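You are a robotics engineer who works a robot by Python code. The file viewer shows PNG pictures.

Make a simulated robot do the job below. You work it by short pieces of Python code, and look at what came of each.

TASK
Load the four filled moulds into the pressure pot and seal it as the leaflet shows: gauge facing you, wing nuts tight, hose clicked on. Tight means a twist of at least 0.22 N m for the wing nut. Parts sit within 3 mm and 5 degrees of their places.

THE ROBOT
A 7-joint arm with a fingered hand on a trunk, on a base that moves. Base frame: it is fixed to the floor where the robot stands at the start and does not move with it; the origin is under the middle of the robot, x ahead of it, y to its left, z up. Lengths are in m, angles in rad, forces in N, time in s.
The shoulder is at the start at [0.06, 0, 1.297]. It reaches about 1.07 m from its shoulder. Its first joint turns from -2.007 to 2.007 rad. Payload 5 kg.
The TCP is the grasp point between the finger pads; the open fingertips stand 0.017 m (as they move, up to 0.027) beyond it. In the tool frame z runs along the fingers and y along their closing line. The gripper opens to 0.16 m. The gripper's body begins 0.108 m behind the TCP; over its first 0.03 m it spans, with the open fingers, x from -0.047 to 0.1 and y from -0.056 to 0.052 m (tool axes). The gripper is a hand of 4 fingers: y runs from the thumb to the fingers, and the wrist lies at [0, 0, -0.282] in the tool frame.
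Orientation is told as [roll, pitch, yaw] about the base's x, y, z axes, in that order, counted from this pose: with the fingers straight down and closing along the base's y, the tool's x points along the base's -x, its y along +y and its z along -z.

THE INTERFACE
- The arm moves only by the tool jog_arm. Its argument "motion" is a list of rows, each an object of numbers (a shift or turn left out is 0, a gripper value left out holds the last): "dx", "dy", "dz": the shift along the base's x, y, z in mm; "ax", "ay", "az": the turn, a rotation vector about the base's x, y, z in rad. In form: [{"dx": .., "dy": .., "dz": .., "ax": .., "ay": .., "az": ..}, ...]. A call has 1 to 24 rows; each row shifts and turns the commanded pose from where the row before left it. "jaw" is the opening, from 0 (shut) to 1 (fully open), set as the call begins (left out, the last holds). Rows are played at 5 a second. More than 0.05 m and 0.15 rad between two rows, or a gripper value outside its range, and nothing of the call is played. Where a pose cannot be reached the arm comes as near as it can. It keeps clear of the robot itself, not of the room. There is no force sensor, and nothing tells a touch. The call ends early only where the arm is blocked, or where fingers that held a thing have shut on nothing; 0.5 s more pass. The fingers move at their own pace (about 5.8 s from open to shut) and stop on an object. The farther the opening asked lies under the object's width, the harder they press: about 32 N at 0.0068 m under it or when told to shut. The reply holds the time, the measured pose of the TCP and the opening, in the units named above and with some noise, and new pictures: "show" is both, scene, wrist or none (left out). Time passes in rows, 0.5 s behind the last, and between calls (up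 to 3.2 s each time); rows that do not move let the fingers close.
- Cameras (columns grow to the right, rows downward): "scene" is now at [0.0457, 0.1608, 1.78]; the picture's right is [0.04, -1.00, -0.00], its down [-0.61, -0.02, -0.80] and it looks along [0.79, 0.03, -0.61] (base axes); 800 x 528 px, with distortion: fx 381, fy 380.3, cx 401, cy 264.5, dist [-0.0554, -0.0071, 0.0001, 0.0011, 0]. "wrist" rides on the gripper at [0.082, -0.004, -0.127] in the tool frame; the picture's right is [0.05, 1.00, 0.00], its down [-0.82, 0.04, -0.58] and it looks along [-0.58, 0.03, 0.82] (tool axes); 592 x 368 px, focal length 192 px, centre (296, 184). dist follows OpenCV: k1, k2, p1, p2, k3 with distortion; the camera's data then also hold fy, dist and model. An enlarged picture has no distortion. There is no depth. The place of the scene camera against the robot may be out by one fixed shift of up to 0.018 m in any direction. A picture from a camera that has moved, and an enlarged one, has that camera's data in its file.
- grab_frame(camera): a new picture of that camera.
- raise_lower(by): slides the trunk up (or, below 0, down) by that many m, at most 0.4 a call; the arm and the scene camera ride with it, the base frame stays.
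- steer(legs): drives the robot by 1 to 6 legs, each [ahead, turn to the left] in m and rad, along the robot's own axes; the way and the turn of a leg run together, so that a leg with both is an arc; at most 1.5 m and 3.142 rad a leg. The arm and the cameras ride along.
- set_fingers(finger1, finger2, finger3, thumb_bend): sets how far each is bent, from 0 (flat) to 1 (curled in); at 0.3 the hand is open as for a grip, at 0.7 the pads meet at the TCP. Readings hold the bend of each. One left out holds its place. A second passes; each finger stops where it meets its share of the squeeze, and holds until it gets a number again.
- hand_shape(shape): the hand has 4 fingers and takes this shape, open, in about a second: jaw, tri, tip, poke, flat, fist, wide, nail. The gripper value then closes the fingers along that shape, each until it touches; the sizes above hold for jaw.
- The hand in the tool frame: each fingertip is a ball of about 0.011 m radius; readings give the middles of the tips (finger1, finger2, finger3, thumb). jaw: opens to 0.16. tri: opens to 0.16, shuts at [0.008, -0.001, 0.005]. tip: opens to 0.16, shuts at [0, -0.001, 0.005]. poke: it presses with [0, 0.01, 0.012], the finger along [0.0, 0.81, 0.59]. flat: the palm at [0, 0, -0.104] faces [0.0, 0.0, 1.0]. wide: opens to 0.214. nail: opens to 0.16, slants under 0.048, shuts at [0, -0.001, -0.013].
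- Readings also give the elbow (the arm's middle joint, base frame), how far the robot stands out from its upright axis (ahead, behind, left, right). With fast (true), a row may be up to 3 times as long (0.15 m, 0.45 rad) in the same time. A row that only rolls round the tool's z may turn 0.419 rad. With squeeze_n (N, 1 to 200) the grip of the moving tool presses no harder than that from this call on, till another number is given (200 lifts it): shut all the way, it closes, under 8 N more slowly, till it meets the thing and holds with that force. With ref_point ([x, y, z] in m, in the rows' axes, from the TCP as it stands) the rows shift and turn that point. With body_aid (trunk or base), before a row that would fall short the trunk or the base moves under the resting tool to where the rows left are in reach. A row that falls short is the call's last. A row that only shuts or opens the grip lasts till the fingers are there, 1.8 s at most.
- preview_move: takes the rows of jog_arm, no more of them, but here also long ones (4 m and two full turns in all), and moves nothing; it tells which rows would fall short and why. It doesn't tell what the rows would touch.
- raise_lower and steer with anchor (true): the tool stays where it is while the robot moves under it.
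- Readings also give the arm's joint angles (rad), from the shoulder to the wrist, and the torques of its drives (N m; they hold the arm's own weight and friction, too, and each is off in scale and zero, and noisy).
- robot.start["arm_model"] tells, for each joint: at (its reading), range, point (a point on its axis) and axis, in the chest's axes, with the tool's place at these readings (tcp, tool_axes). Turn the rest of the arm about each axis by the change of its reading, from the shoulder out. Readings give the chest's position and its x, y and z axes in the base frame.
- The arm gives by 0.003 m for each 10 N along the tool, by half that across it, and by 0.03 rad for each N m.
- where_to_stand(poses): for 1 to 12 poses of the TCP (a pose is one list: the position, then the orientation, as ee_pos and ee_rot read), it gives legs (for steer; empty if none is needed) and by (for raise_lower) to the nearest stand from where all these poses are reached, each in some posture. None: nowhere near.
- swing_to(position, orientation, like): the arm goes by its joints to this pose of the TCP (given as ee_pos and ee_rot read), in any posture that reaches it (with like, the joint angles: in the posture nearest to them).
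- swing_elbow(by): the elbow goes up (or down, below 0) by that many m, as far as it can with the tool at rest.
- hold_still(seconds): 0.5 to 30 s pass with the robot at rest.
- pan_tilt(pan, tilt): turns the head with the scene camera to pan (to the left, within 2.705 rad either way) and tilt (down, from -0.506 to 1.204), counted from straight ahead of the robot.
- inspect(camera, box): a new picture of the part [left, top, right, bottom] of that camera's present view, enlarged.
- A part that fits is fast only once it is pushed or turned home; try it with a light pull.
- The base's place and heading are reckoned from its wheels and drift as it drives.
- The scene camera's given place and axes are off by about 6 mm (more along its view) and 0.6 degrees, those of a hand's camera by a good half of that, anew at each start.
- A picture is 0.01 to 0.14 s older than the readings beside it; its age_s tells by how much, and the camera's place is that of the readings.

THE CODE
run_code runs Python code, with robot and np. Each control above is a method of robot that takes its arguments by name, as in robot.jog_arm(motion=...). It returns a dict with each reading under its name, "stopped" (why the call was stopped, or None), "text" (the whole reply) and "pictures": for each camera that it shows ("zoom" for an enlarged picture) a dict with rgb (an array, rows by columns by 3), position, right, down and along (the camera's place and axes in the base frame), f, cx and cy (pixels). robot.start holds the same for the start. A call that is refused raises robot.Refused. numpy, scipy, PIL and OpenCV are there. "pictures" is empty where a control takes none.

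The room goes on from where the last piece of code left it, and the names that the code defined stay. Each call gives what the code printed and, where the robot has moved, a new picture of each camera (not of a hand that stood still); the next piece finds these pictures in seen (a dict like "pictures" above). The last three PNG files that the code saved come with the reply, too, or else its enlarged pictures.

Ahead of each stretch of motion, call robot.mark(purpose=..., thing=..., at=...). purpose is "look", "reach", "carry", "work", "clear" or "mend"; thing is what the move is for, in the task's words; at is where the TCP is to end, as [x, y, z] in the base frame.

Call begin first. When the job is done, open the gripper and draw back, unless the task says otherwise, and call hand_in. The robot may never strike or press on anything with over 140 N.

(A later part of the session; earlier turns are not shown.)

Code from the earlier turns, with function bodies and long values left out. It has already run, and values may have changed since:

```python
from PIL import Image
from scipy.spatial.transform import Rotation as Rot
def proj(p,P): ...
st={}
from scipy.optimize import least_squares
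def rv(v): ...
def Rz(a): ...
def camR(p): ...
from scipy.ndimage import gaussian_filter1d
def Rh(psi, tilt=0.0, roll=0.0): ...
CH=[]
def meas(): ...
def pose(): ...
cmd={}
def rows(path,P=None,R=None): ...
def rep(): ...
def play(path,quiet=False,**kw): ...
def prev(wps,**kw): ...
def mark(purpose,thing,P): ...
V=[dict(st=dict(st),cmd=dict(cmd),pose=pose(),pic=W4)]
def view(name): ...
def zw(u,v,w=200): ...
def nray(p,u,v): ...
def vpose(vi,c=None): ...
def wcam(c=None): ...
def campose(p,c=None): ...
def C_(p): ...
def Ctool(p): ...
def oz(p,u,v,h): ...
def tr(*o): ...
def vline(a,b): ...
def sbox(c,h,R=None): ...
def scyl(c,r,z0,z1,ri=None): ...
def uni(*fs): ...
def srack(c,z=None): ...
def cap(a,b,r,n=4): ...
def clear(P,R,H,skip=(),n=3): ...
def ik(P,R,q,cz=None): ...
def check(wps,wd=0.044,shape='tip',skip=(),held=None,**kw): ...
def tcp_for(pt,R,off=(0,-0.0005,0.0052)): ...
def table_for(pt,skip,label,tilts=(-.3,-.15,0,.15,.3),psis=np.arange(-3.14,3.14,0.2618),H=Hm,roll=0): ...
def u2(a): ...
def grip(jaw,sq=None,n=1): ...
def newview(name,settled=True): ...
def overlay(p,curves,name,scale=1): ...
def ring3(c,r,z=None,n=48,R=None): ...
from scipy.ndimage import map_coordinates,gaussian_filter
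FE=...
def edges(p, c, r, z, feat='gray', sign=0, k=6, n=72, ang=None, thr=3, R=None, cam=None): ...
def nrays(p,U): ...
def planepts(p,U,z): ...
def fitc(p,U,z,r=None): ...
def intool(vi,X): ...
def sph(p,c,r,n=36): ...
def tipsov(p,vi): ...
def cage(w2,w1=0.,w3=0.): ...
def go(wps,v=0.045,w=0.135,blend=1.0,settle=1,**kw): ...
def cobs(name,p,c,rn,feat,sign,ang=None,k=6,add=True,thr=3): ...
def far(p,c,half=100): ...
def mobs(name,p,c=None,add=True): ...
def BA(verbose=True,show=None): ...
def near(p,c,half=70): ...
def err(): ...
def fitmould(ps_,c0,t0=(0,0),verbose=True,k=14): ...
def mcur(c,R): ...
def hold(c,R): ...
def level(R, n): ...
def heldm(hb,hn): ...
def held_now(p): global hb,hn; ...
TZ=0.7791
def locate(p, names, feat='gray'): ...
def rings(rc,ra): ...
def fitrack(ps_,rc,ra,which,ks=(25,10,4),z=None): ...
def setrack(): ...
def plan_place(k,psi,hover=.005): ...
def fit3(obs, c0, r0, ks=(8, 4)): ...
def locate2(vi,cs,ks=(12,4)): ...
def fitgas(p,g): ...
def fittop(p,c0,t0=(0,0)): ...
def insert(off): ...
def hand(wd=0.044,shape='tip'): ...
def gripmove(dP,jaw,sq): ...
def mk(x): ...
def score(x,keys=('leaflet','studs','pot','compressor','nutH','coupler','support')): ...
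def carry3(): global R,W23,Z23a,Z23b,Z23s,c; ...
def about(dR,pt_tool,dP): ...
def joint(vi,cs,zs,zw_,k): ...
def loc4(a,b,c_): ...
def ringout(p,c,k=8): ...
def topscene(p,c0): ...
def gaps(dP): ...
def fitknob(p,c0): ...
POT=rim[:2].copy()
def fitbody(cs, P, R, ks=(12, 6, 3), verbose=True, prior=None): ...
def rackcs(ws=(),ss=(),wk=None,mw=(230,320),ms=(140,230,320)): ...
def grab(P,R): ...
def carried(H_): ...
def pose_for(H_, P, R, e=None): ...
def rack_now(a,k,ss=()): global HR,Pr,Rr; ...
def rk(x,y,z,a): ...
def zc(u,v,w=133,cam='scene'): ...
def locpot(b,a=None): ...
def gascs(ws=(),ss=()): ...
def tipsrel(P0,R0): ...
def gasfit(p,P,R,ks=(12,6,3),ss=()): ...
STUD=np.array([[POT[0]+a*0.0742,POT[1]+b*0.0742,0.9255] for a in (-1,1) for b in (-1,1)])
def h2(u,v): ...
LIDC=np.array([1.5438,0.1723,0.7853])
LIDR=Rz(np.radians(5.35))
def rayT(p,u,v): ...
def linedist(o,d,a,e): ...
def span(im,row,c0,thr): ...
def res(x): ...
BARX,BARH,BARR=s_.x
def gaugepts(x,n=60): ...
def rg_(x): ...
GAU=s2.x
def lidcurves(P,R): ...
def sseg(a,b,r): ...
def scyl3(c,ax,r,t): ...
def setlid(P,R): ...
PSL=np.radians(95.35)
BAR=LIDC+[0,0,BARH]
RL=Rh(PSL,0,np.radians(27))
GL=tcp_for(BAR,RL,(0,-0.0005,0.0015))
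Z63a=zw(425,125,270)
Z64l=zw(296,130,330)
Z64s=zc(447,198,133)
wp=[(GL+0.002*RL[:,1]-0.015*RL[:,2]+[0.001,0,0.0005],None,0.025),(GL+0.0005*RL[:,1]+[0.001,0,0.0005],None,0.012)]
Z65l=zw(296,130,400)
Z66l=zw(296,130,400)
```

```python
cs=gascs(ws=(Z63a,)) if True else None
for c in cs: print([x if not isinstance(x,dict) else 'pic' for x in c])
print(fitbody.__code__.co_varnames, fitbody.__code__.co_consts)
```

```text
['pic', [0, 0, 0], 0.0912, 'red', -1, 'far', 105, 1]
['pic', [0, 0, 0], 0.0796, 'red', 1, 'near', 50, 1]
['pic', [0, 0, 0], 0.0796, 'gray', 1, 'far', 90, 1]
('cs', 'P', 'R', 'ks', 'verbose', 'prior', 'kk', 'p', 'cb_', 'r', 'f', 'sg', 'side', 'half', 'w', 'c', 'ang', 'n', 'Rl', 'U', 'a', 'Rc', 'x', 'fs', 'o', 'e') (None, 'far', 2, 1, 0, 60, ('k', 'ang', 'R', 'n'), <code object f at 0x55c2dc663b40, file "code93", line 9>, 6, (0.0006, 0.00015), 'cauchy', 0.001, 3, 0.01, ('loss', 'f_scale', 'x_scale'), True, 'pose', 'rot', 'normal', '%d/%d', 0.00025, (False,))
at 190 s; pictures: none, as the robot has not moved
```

```python
def circ3(c,r,n=48,a0=0,a1=360):
    a=np.radians(np.linspace(a0,a1,n,endpoint=(a1-a0<360))); X=np.c_[np.cos(a),np.sin(a),0*a]
    return np.array(c,float)+r*X, X   # points, outward normals
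def efit(items,P,R,ks=(10,5,3),prior=None,verbose=True,dof=None):
    """items: (pic, pts, normals, feat, sign) in body frame; sign = sign of the feature's change outward"""
    P=np.array(P,float); P0_,R0_=P.copy(),R.copy()
    F={}
    for kk in ks:
        ob=[]
        for p,X,N,f,sg in items:
            key=(id(p),f)
            if key not in F: F[key]=gaussian_filter(FE[f](p['rgb'].astype(float)),0.7)
            I=F[key]; c=C_(p); U=proj(c,X@R.T+P)
            Tn=np.cross(N,[0,0,1.]); bad=np.linalg.norm(Tn,axis=1)<1e-6
            Tn=Tn if not isinstance(f,tuple) else Tn
            t=proj(c,(X+1e-4*Tn)@R.T+P)-U; nn=np.c_[t[:,1],-t[:,0]]; nn/=np.linalg.norm(nn,axis=1)[:,None]+1e-12
            nn*=np.sign(((proj(c,(X+1e-4*N)@R.T+P)-U)*nn).sum(1))[:,None]
            ss=np.arange(-kk,kk+0.01,0.25); keep=[];M=[]
            for i,(u,n_) in enumerate(zip(U,nn)):
                L=u+np.outer(ss,n_)
                if L.min()<1 or L[:,0].max()>I.shape[1]-2 or L[:,1].max()>I.shape[0]-2: continue
                g=np.gradient(gaussian_filter1d(map_coordinates(I,[L[:,1],L[:,0]],order=1),2))*4
                g=np.abs(g) if sg==0 else sg*g
                j=np.argmax(g)
                if g[j]<3 or j==0 or j==len(ss)-1: continue
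                keep.append(i); M.append(L[j])
            if keep: ob.append((c,X[keep],nn[keep],np.array(M)))
        def f_(x,full=False):
            Pp=P+x[:3]; Rr=rv(x[3:])@R
            o=[((proj(c,X@Rr.T+Pp)-M)*nn).sum(1) for c,X,nn,M in ob]
            if full: return o
            if prior is not None: o.append(np.r_[Pp-P0_,Rot.from_matrix(Rr@R0_.T).as_rotvec()]/np.array(prior))
            return np.concatenate(o)
        s=least_squares(f_,np.zeros(6),loss='soft_l1' if kk==ks[0] else 'cauchy',f_scale=0.7,x_scale=[1e-3]*3+[1e-2]*3)
        fs=f_(s.x,True); P=P+s.x[:3]; R=rv(s.x[3:])@R
    if verbose: print('pose',P.round(4),'yaw %.2f'%np.degrees(np.arctan2(R[1,0],R[0,0])),'normal',R[:2,2].round(3),['%d/%d'%((abs(o)<0.8).sum(),len(o)) for o in fs])
    return P,R
def pnp(obs,P,R,prior=None):
    def f_(x):
        o=[proj(C_(p),rv(x[3:])@R@np.array(X,float)+P+x[:3])[0]-[u,v] for p,X,u,v in obs]
        if prior is not None: o.append(x/np.array(prior))
        return np.concatenate(o)
    s=least_squares(f_,np.zeros(6),x_scale=[1e-3]*3+[1e-2]*3); print('pnp res',s.fun.round(1)); return P+s.x[:3],rv(s.x[3:])@R
HL=0.0742
def liditems(p,lugs=((1,-1),(-1,-1)),arc=(150,330)):
    it=[(p,*circ3((0,0,-0.0003),0.0912,70,*arc),'gray',-1)]
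    for a,b in lugs:
        an=np.degrees(np.arctan2(b,a))
        it+=[(p,*circ3((a*HL,b*HL,0),0.014,30,an-140,an+140),'gray',-1),(p,*circ3((a*HL,b*HL,0),0.0047,20),'gray',1)]
    return it
Z66l=zw(385,135,320)
Image.fromarray(Z66l['rgb']).resize((1184,736),Image.BICUBIC).save('l.png')
Wf=zw(296,184,592); print(Wf['rgb'].shape)
Pl,Rl=pnp([(Wf,(HL,-HL,0),258.5,57),(Wf,(-HL,-HL,0),484.5,83),(Wf,(0,-0.048,0),339,107),(Wf,(0,0.045,BARH),300,227),(Wf,(0.052,0,0.007),273,150)],LIDC,LIDR)
Pl,Rl=efit(liditems(Z66l),Pl,Rl)
overlay(Z66l,lidcurves(Pl,Rl),'o.png',2); print(intool(len(V)-1,Pl+Rl@[0,0,BARH]))
```

```text
(368, 592, 3)
pnp res [-0.1 -1.5 -0.7 -0.2 -0.5  0.4 -0.1  1.5  2.2 -0. ]
pose [1.5295 0.1714 0.7956] yaw 4.94 normal [ 0.084 -0.023] ['33/50', '25/25', '18/20', '30/30', '16/20']
[ 0.0009  0.0024 -0.0158]
at 190 s; pictures: l.png, o.png
```

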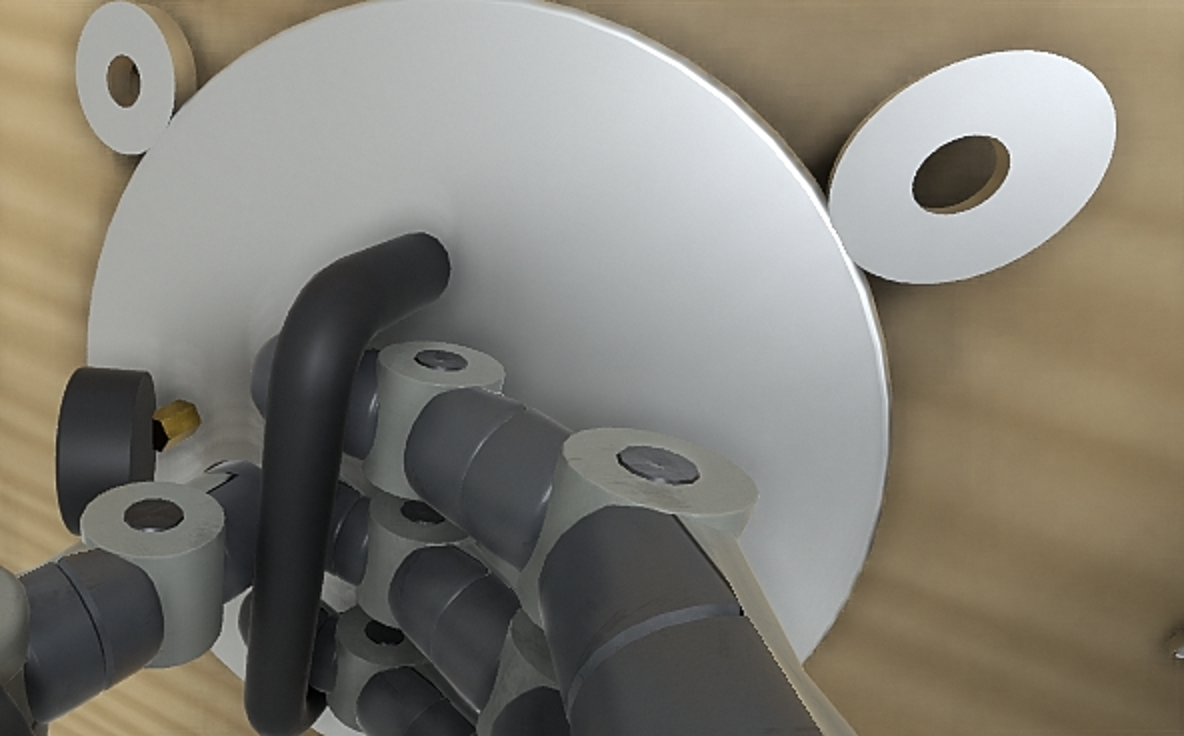

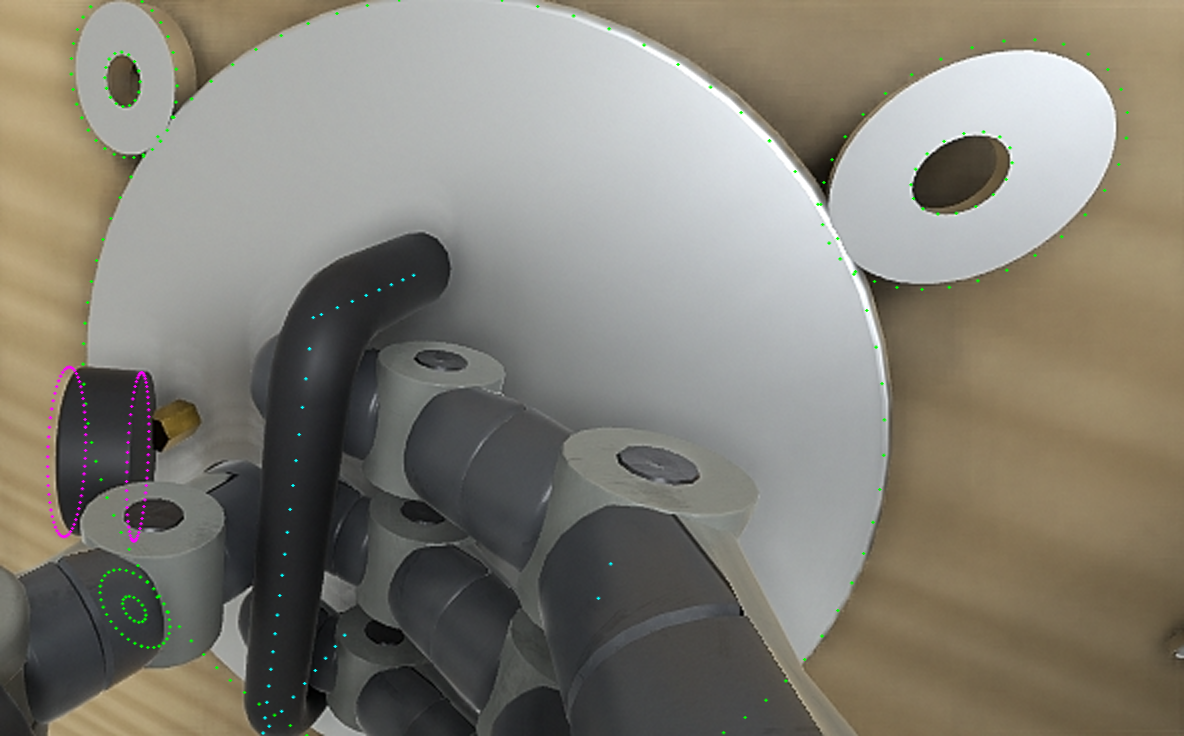

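```python
def toolray(p,u,v,x):
    o,d=rayT(p,u,v); Pv,Rv=vpose(len(V)-1); o=Rv.T@(o-Pv); d=Rv.T@d
    return o+d*(x-o[0])/d[0]
print('thumb joint',toolray(Z66l,*h2(153,514),0.0135),toolray(Z66l,*h2(81,520),0.0135),toolray(Z66l,*h2(224,510),0.0135))
print('f1 joint',toolray(Z66l,*h2(440,360),0.0415),toolray(Z66l,*h2(657,463),0.043))
g_=np.array([intool(len(V)-1,x) for x in gaugepts(GAU)@Rl.T+Pl]); print(g_[np.argmax(g_[:,1]-g_[:,2])], g_[np.argmin(g_[:,2])])
HLID=grab(Pl,Rl)
RL2=Rh(np.radians(0.3),0,np.radians(31))
bar_t=intool(len(V)-1,Pl+Rl@[0,0,BARH])
PH=tcp_for(np.r_[POT[:2]+[0,-0.002],0.958+BARH],RL2,bar_t); print(PH)
wp=[(cmd['P']+[0,0,0.025],None,0.012),((1.535,0.17,0.96),Rh(np.radians(80),0,np.radians(29)),0.028),((1.47,0.16,1.005),Rh(np.radians(55),0,np.radians(30)),0.03),((1.33,0.14,1.005),Rh(np.radians(8),0,np.radians(31)),0.03),(PH,RL2,0.018)]
check(wp,wd=0.0,shape='jaw',skip=('gauge','handle','lid','nipple'),w=0.11)
```

```text
thumb joint [ 0.0135 -0.0218 -0.0193] [ 0.0135 -0.0338 -0.0222] [ 0.0135 -0.0094 -0.0169]
f1 joint [ 0.0415  0.0252 -0.0125] [ 0.043   0.044  -0.0489]
[ 0.0013 -0.0307  0.0048] [ 0.0018 -0.0471  0.0047]
[1.2844 0.1306 0.9883]
23 rows; clearance [(-10, 'handle', 'f1', 1), (26, 'lid', 'f1', 0), (31, 'nipple', 'f3', 0), (32, 'table', 'f2', 0), (41, 'gauge', 'f3', 0), (64, 'gasket', 'palm', 0)]
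   q end [ 0.09  0.39  0.    1.82 -0.62  1.78 -0.66  0.  ] min [ 0.09  0.31 -0.01  1.76 -1.17  0.53 -1.56  0.  ] max [ 0.41  0.51  0.01  2.12 -0.62  1.81 -0.66  0.  ]
23 rows: every row is in reach
at 190 s; pictures: scene, wrist
```

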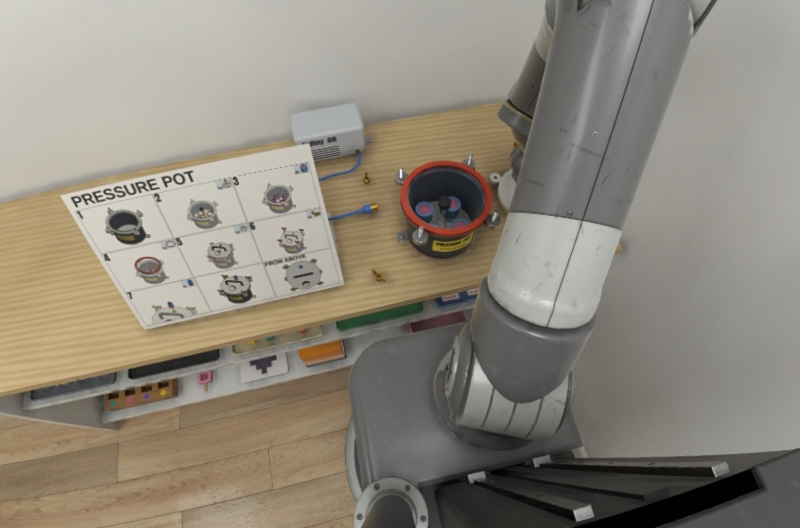

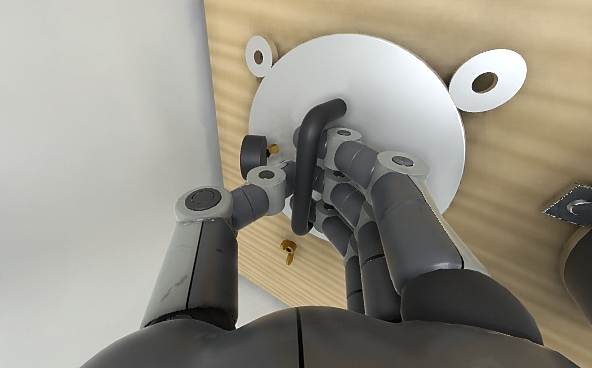

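```python
mark('carry','lid',PH-[0,0,0.046])
go(wp,w=0.11,settle=2)
W67=newview('67'); Z67l=zw(380,140,340); Z67s=zc(447,190,170)
Pl,Rl=efit(liditems(Z67l),*carried(HLID),ks=(20,10,5,3))
print(carried(HLID)[0],intool(len(V)-1,Pl+Rl@[0,0,BARH]),st['fingertips'])
overlay(Z67l,lidcurves(Pl,Rl)+[STUD],'o.png',2); overlay(Z67s,lidcurves(Pl,Rl)+[STUD],'o2.png',2)
```

```text
t 195.1 stop None | cmd [1.2844 0.1306 0.9883] fk-cmd [-0.9 -0.   0.2] ee-cmd [-2.5 -0.1 -2.1] rot err [-0.003  0.003  0.001] w 0.0004
   q [0.152, 0.387, 0.079, 1.82, -0.642, 1.78, -0.641] tau [-2.15, -20.62, -1.77, -12.18, -0.26, 1.52, 0.08] chest z 1.0862 elbow [ 1.248 -0.062  1.431]
cam-derived minus cmd [ 0.1 -0.7 -0.8] [-0.0044  0.0033  0.0013] readings minus cmd [-1.7 -0.1 -0.9] [-0.0025  0.0028  0.001 ]
pose [1.2838 0.1429 0.9607] yaw -90.52 normal [-0.032 -0.055] ['20/53', '25/27', '20/20', '30/30', '18/20']
[1.2838 0.1409 0.9571] [ 0.0008  0.0006 -0.0188] [[0.0299, -0.0008, 0.0028], [0.0, 0.0087, 0.0065], [-0.0304, -0.0006, 0.0029], [0.0, -0.0061, 0.0007]]
at 195 s; pictures: scene, wrist, o.png, o2.png
```

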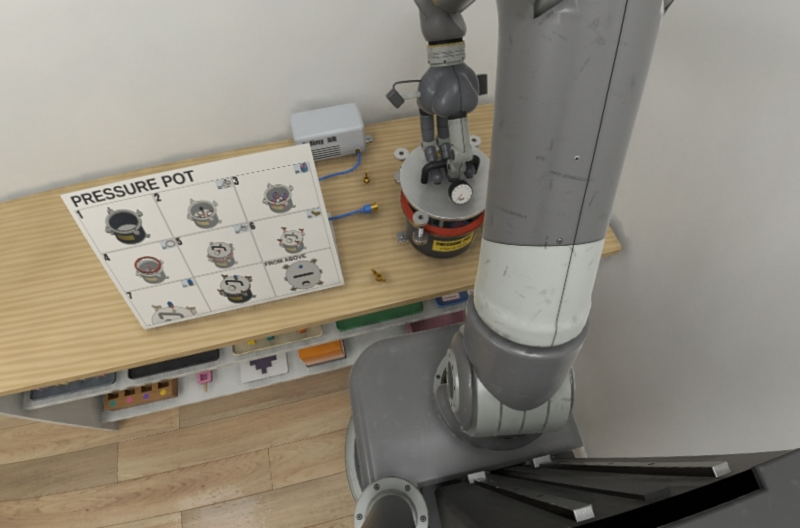

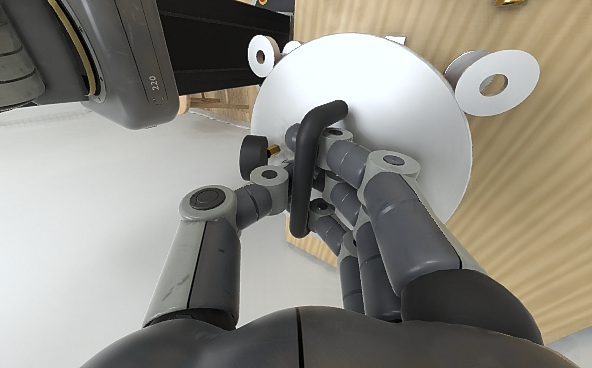

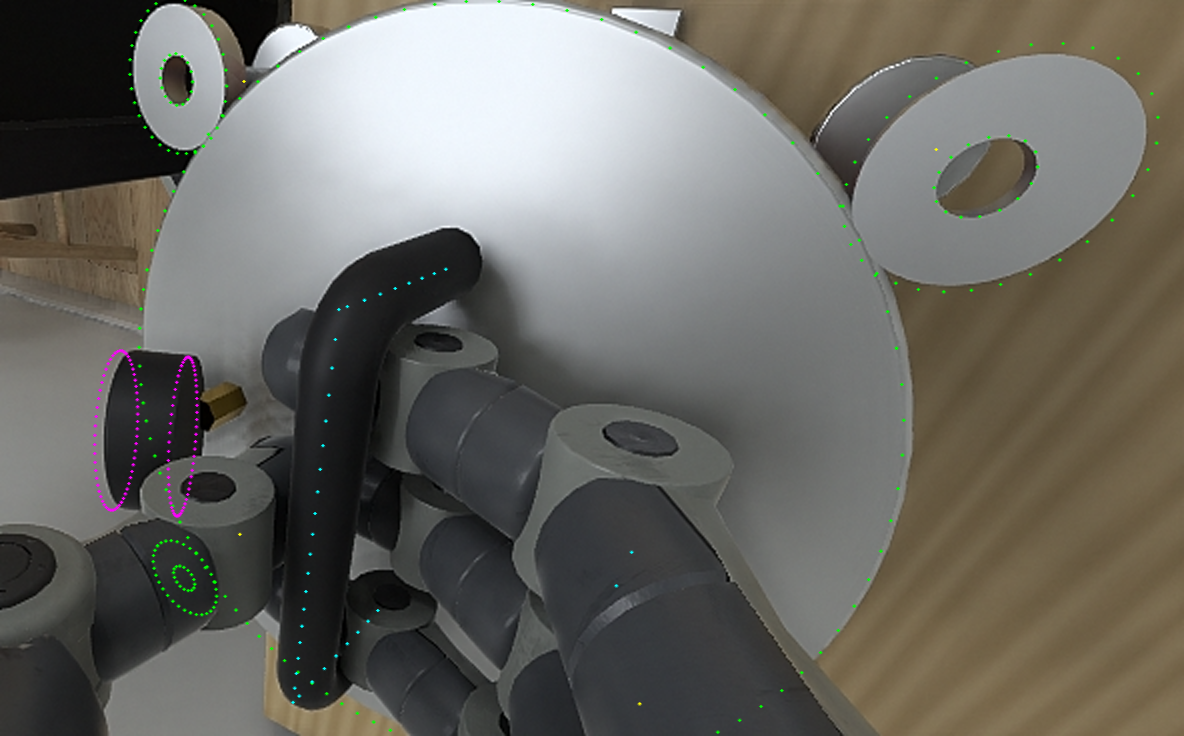

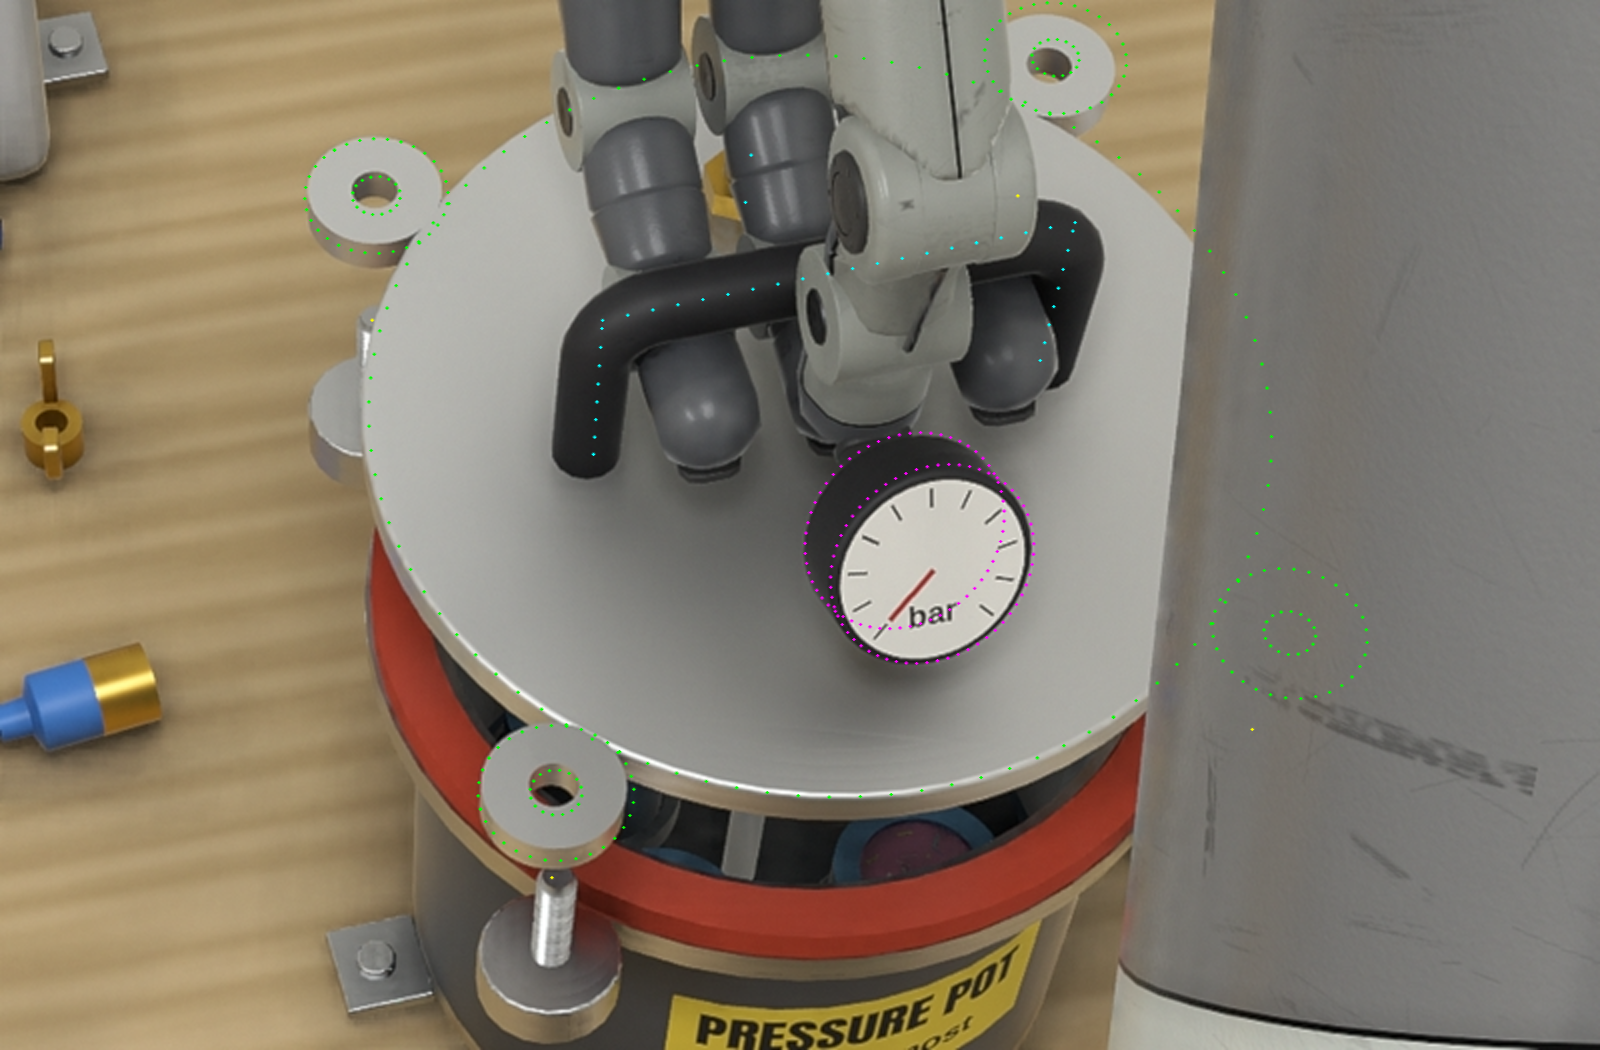

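```python
for nm,(u,v) in dict(BL=(258,165),BR=(1079,7),FR=(1383,688),FL=(490,879)).items():
    print(nm,oz(Z64s,*h2(u,v),0.9255-TZ)-np.r_[POT[:2],0])
print('now FL',oz(Z67s,*h2(557,878),0.9255-TZ)-np.r_[POT[:2],0], 'bolt',oz(Z64s,*h2(259,978),0.007),oz(Z67s,*h2(375,953),0.007))
print(Z64s.keys(), C_(Z64s)['position'],C_(Z67s)['position'],Z64s['position'],Z67s['position'])
def lugitems(p,lugs):
    it=[]
    for a,b in lugs:
        an=np.degrees(np.arctan2(b,a))
        it+=[(p,*circ3((a*HL,b*HL,0),0.014,30,an-140,an+140),'gray',-1),(p,*circ3((a*HL,b*HL,0),0.0047,20),'gray',1)]
    return it
# pot lugs in the scene picture
def potitems(p,lugs): return [(p,*circ3((a*HL,b*HL,0),0.0152,30,np.degrees(np.arctan2(b,a))-110,np.degrees(np.arctan2(b,a))+110),'gray',0) for a,b in lugs]
Pl1,Rl1=efit(lugitems(Z67s,((1,-1),(-1,-1),(-1,1)))+lugitems(Z67l,((1,-1),(-1,-1))),Pl,Rl,ks=(8,4,3))
overlay(Z67l,lidcurves(Pl1,Rl1)+[STUD],'o.png',2); overlay(Z67s,lidcurves(Pl1,Rl1)+[STUD],'o2.png',2)
```

```text
BL [-0.0739  0.0742  0.9255]
BR [0.074  0.0742 0.9255]
FR [ 0.0747 -0.0743  0.9255]
FL [-0.0736 -0.0747  0.9255]
now FL [-0.0733 -0.0744  0.9255] bolt [1.1911 0.1418 0.7861] [1.1914 0.1429 0.7861]
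dict_keys(['position', 'right', 'down', 'along', 'f', 'cx', 'cy', 'age_s', 'rgb', 'cam', 'st', 'dz']) [ 1.0822 -0.2916  1.5184] [ 1.0822 -0.2916  1.5184] [ 1.0755 -0.6623  1.5295] [ 1.0758 -0.6621  1.5285]
pose [1.2835 0.1443 0.9597] yaw -90.44 normal [-0.004 -0.052] ['28/30', '20/20', '30/30', '20/20', '22/24', '18/20', '27/27', '20/20', '5/20', '2/12']
at 195 s; pictures: o.png, o2.png
```

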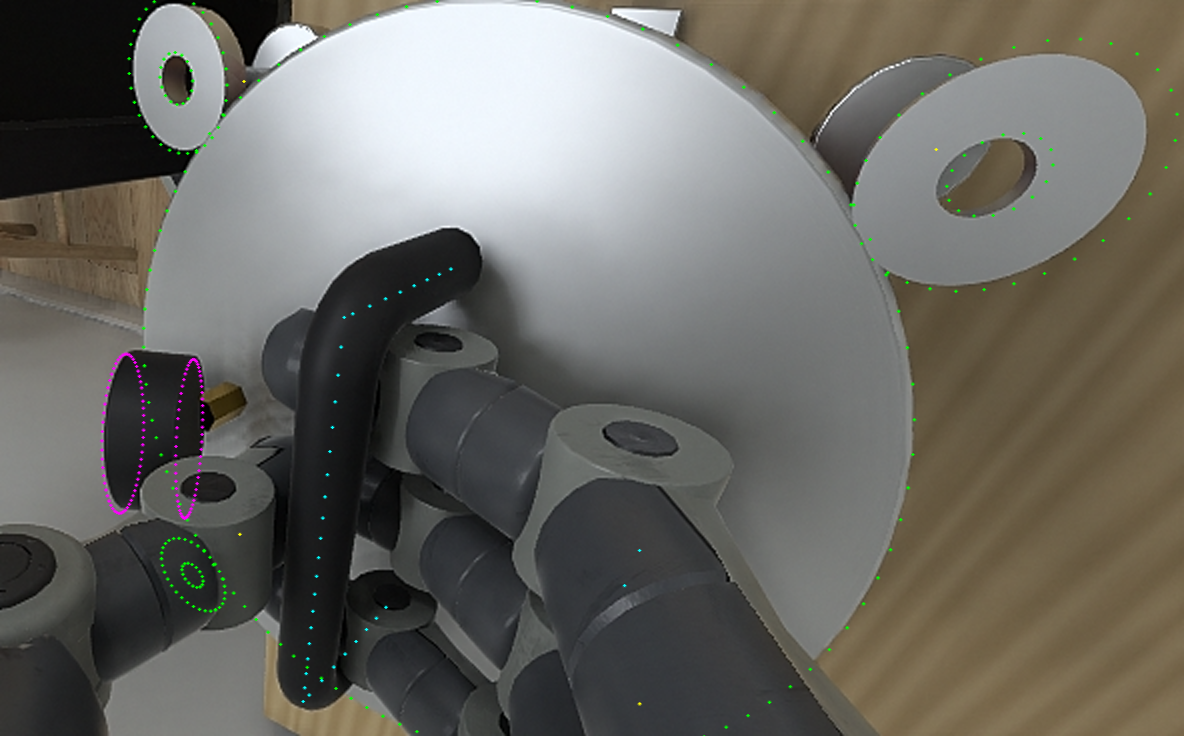

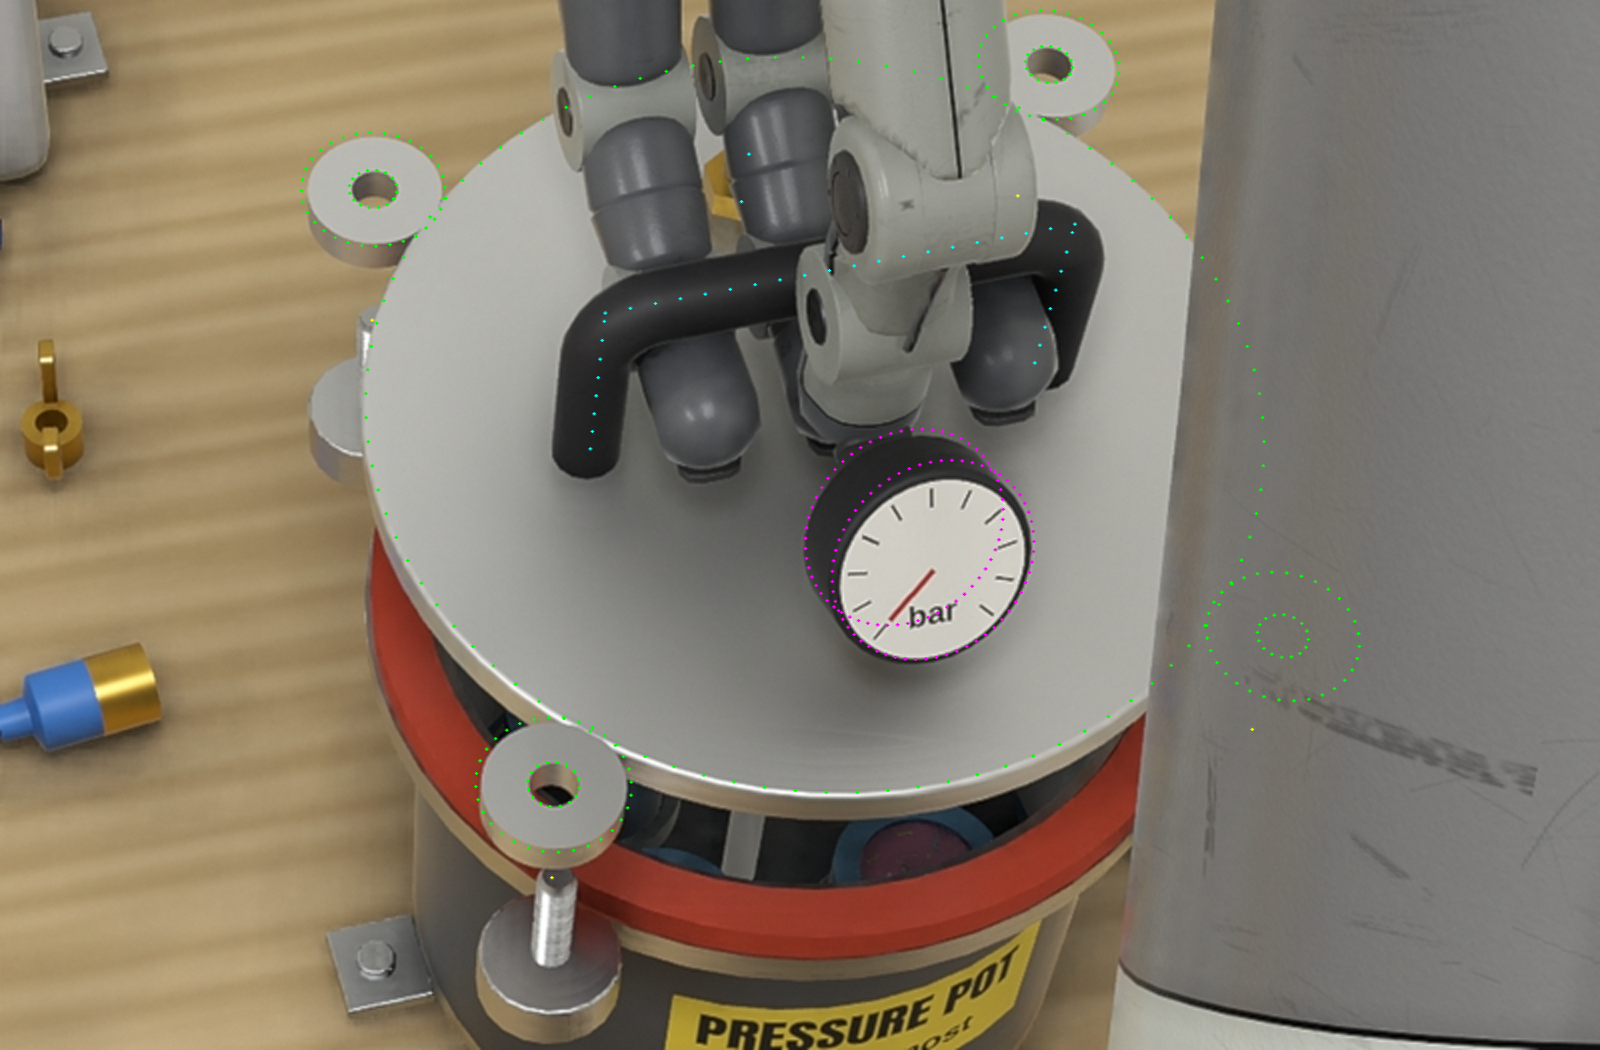

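```python
print(Z64s['dz'],Z67s['dz'],np.mean(CH,0) if np.ndim(CH)>1 else CH[-3:],len(CH),st['chest position'])
_zc0=zc
def zc(u,v,w=133,cam='scene'):
    p=_zc0(u,v,w,cam)
    if cam=='scene': p['dz']=Z64s['dz']+st['chest position'][2]-1.0877
    return p
Z67s['dz']=Z64s['dz']+st['chest position'][2]-1.0877
print('now FL',oz(Z67s,*h2(557,878),0.9255-TZ)-np.r_[POT[:2],0], 'bolt',oz(Z64s,*h2(259,978),0.007),oz(Z67s,*h2(375,953),0.007))
Ps_,Rs_=efit(lugitems(Z67s,((1,-1),(-1,-1),(-1,1))),Pl1,Rl1,ks=(6,3),prior=[1,1,0.001,0.02,0.02,1])
Pl1,Rl1=pnp([(Z67s,(-HL,-HL,0),*h2(375,190)),(Z67s,(-HL,HL,0),*h2(1049,64)),(Z67s,(HL,-HL,0),*h2(554,785)),(Z67l,(HL,-HL,0),*h2(176,80)),(Z67l,(-HL,-HL,0),*h2(985,177)),(Z67l,(0,-0.048,0),*h2(450,265))],Pl1,Rl1)
print(Pl1,np.degrees(np.arctan2(Rl1[1,0],Rl1[0,0])),Rl1[:2,2])
print(tr((Z67s,*h2(375,190)),(Z67l,*h2(985,177))),tr((Z67s,*h2(554,785)),(Z67l,*h2(176,80))))
```

```text
-0.2095 -0.2095 [ 1.1795 -0.7602  1.2069  0.9053] 65 [1.1802, -0.7598, 1.0862]
now FL [-0.0736 -0.0753  0.9255] bolt [1.1911 0.1418 0.7861] [1.1912 0.1421 0.7861]
pose [1.2838 0.1451 0.9571] yaw -90.50 normal [-0.005 -0.055] ['29/30', '20/20', '30/30', '20/20', '22/24', '18/20']
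pnp res [ 0.2  0.4  1.6  0.4  1.2  0.5 -0.3  0.   1.4 -0.4 -0.3 -0.6]
[1.2837 0.1433 0.9591] -90.44696050347794 [-0.0064 -0.0493]
(array([1.21  , 0.2177, 0.9629]), [0.0001, 0.0001]) (array([1.2087, 0.0701, 0.955 ]), [0.0002, 0.0002])
at 195 s; pictures: none, as the robot has not moved
```

```python
def bodymove(Pn,Rn,Pt,Rt):
    dR=Rt@Rn.T; Pv=cmd['P']
    return Pt+dR@(Pv-Pn), dR@cmd['R']
LT=np.array([1.2837,0.1427]); RLT=Rz(np.radians(-89.9))
Pn,Rn=bodymove(Pl1,Rl1,np.r_[LT,0.9365],rv([0.006,0,0])@RLT); print(Pn-cmd['P'])
go([(Pn,Rn,0.009)],settle=2)
def lidlook(tag,P,R):
    newview(tag); l=zw(380,140,340); s=zc(447,192,150)
    Pw,Rw=efit(lugitems(l,((1,-1),(-1,-1))),P,R,ks=(20,10,5,3),prior=[1,1,1,1,0.001,1])
    Ps,Rs=efit(lugitems(s,((1,-1),(-1,-1),(-1,1))),P,R,ks=(10,5,3),prior=[1,1,0.0002,0.004,0.004,1])
    ob=[(l,X,*proj(C_(l),Pw+Rw@np.array(X))[0]) for X in ((HL,-HL,0),(-HL,-HL,0))]+[(s,X,*proj(C_(s),Ps+Rs@np.array(X))[0]) for X in ((HL,-HL,0),(-HL,-HL,0),(-HL,HL,0))]
    P,R=pnp(ob,P,R); print(P.round(4),'yaw %.2f'%np.degrees(np.arctan2(R[1,0],R[0,0])),R[:2,2].round(3))
    overlay(l,lidcurves(P,R)+[STUD],'o.png',2); overlay(s,lidcurves(P,R)+[STUD],'o2.png',2)
    return P,R,l,s
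Pl2,Rl2,Z68l,Z68s=lidlook('68',np.r_[LT,0.9365],RLT)
```

```text
[ 0.0003  0.0006 -0.022 ]
t 196.7 stop None | cmd [1.2847 0.1312 0.9662] fk-cmd [-0.8 -0.3 -1. ] ee-cmd [-1.   1.7 -2.1] rot err [ 0.002  0.004 -0.002] w 0.0004
   q [0.15, 0.449, 0.079, 1.81, -0.641, 1.765, -0.637] tau [-1.55, -21.73, -1.53, -11.25, -0.42, 1.55, 0.19] chest z 1.0862 elbow [ 1.251 -0.043  1.417]
cam-derived minus cmd [ 0.  -0.4 -3.5] [0.0023 0.0048 0.0006] readings minus cmd [-0.9  0.7 -1.6] [ 0.0021  0.0044 -0.0017]
pose [1.2844 0.1427 0.9351] yaw -90.49 normal [-0.    -0.004] ['25/25', '20/20', '30/30', '20/20']
pose [1.2841 0.1445 0.9338] yaw -90.47 normal [ 0.001 -0.003] ['28/30', '18/18', '30/30', '20/20', '23/25', '17/20']
pnp res [-0.6 -0.6  1.8 -1.2  1.6  0.7  1.1  0.4  1.9  0.4]
[1.2841 0.1429 0.9353] yaw -90.46 [ 0.002 -0.   ]
at 197 s; pictures: scene, wrist, o.png, o2.png
```

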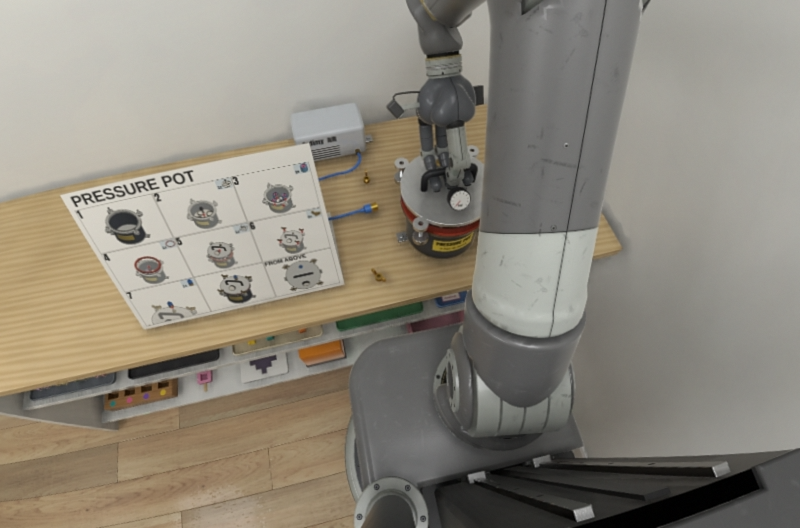

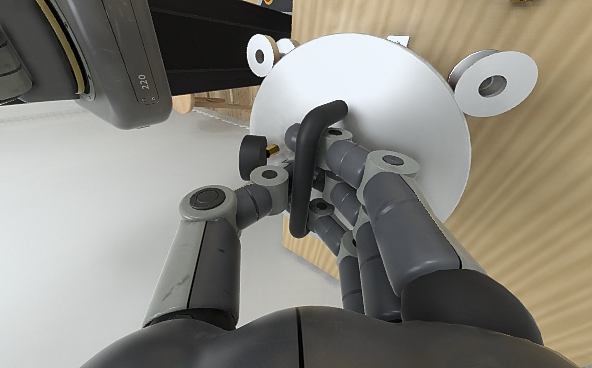

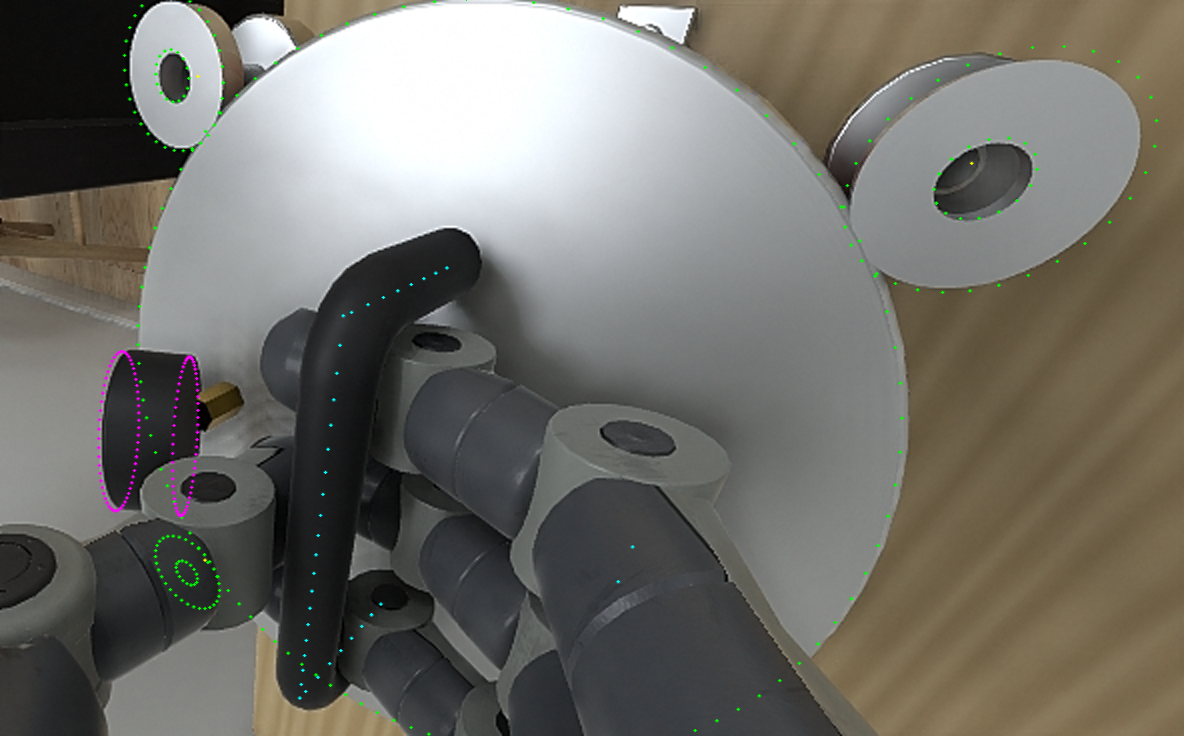

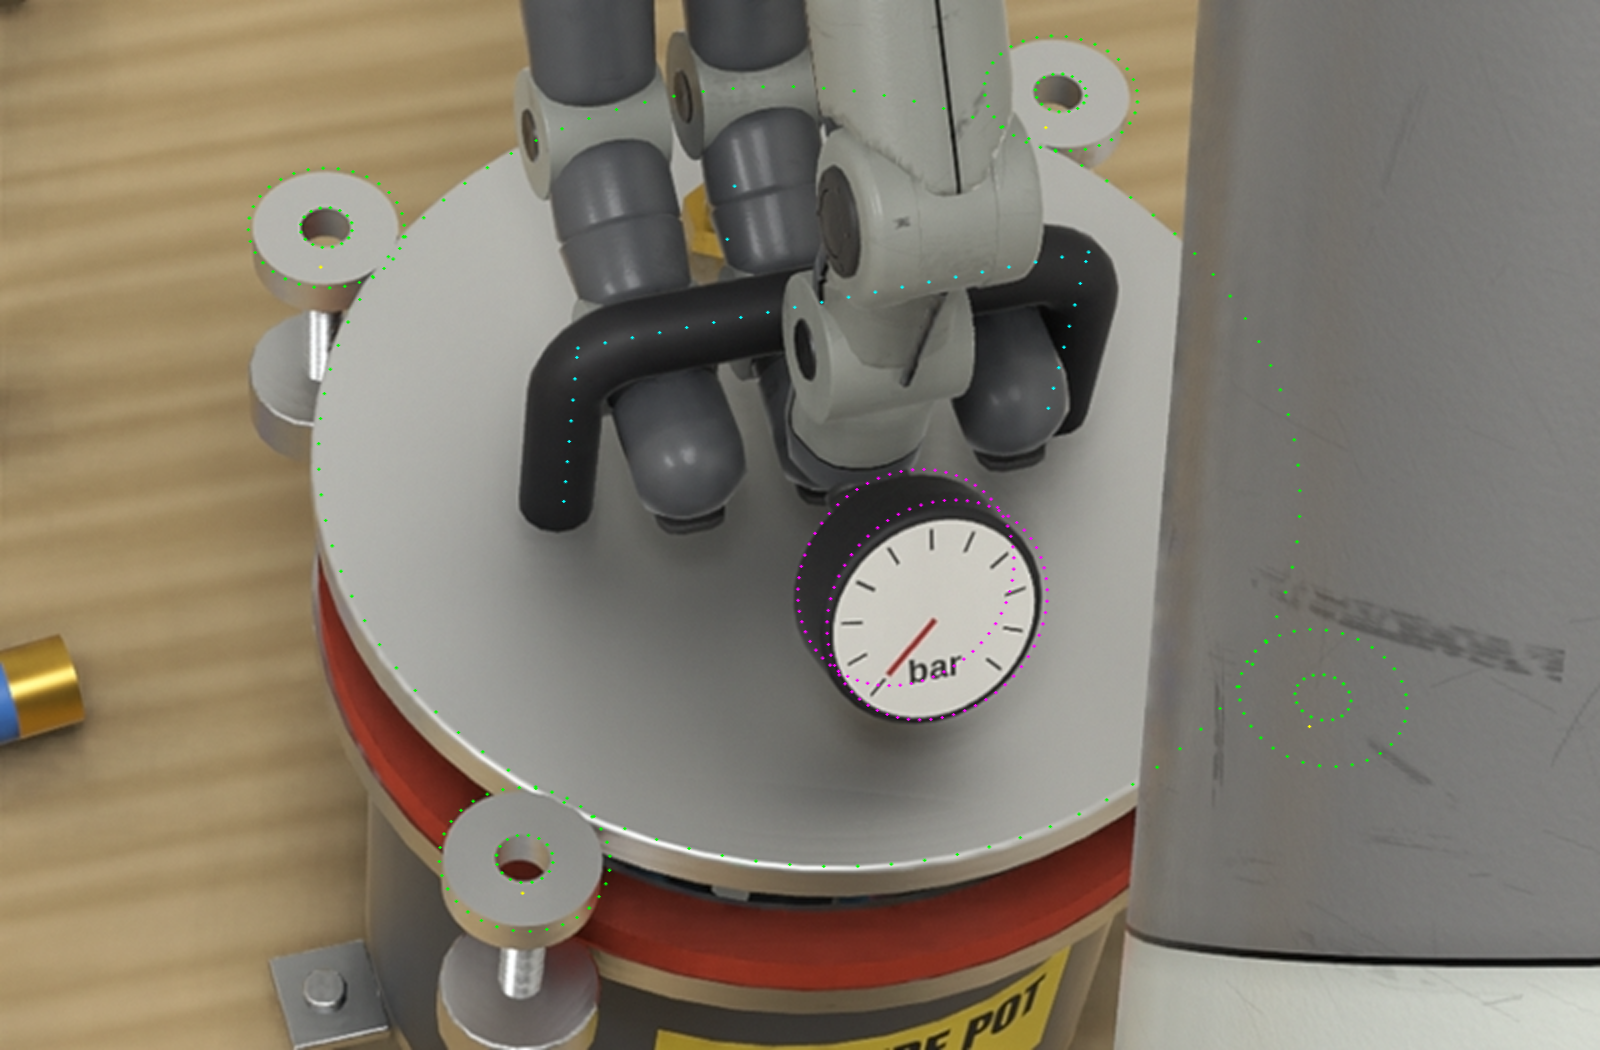

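```python
def holelook(P,R,save=True):
    h=zw(490,83,110); f=zw(272,55,80)
    Pw,Rw=efit(lugitems(h,((-1,-1),))+lugitems(f,((1,-1),)),P,R,ks=(20,10,5,3),prior=[1,1,1,1,0.001,1])
    cv=lidcurves(Pw,Rw)[:1]+[np.vstack([ring3(s[:2],0.003,0.9255,n=20) for s in STUD]),np.vstack([ring3(s[:2],0.015,0.8955,n=40) for s in STUD])]
    overlay(h,cv,'o.png',2); overlay(f,cv,'o2.png',2)
    return Pw,Rw,h,f
Pw,Rw,Z68h,Z68f=holelook(Pl2,Rl2)
```

```text
pose [1.2845 0.1428 0.9349] yaw -90.49 normal [ 0.002 -0.003] ['27/27', '0/20', '17/30', '6/20']
at 197 s; pictures: o.png, o2.png
```

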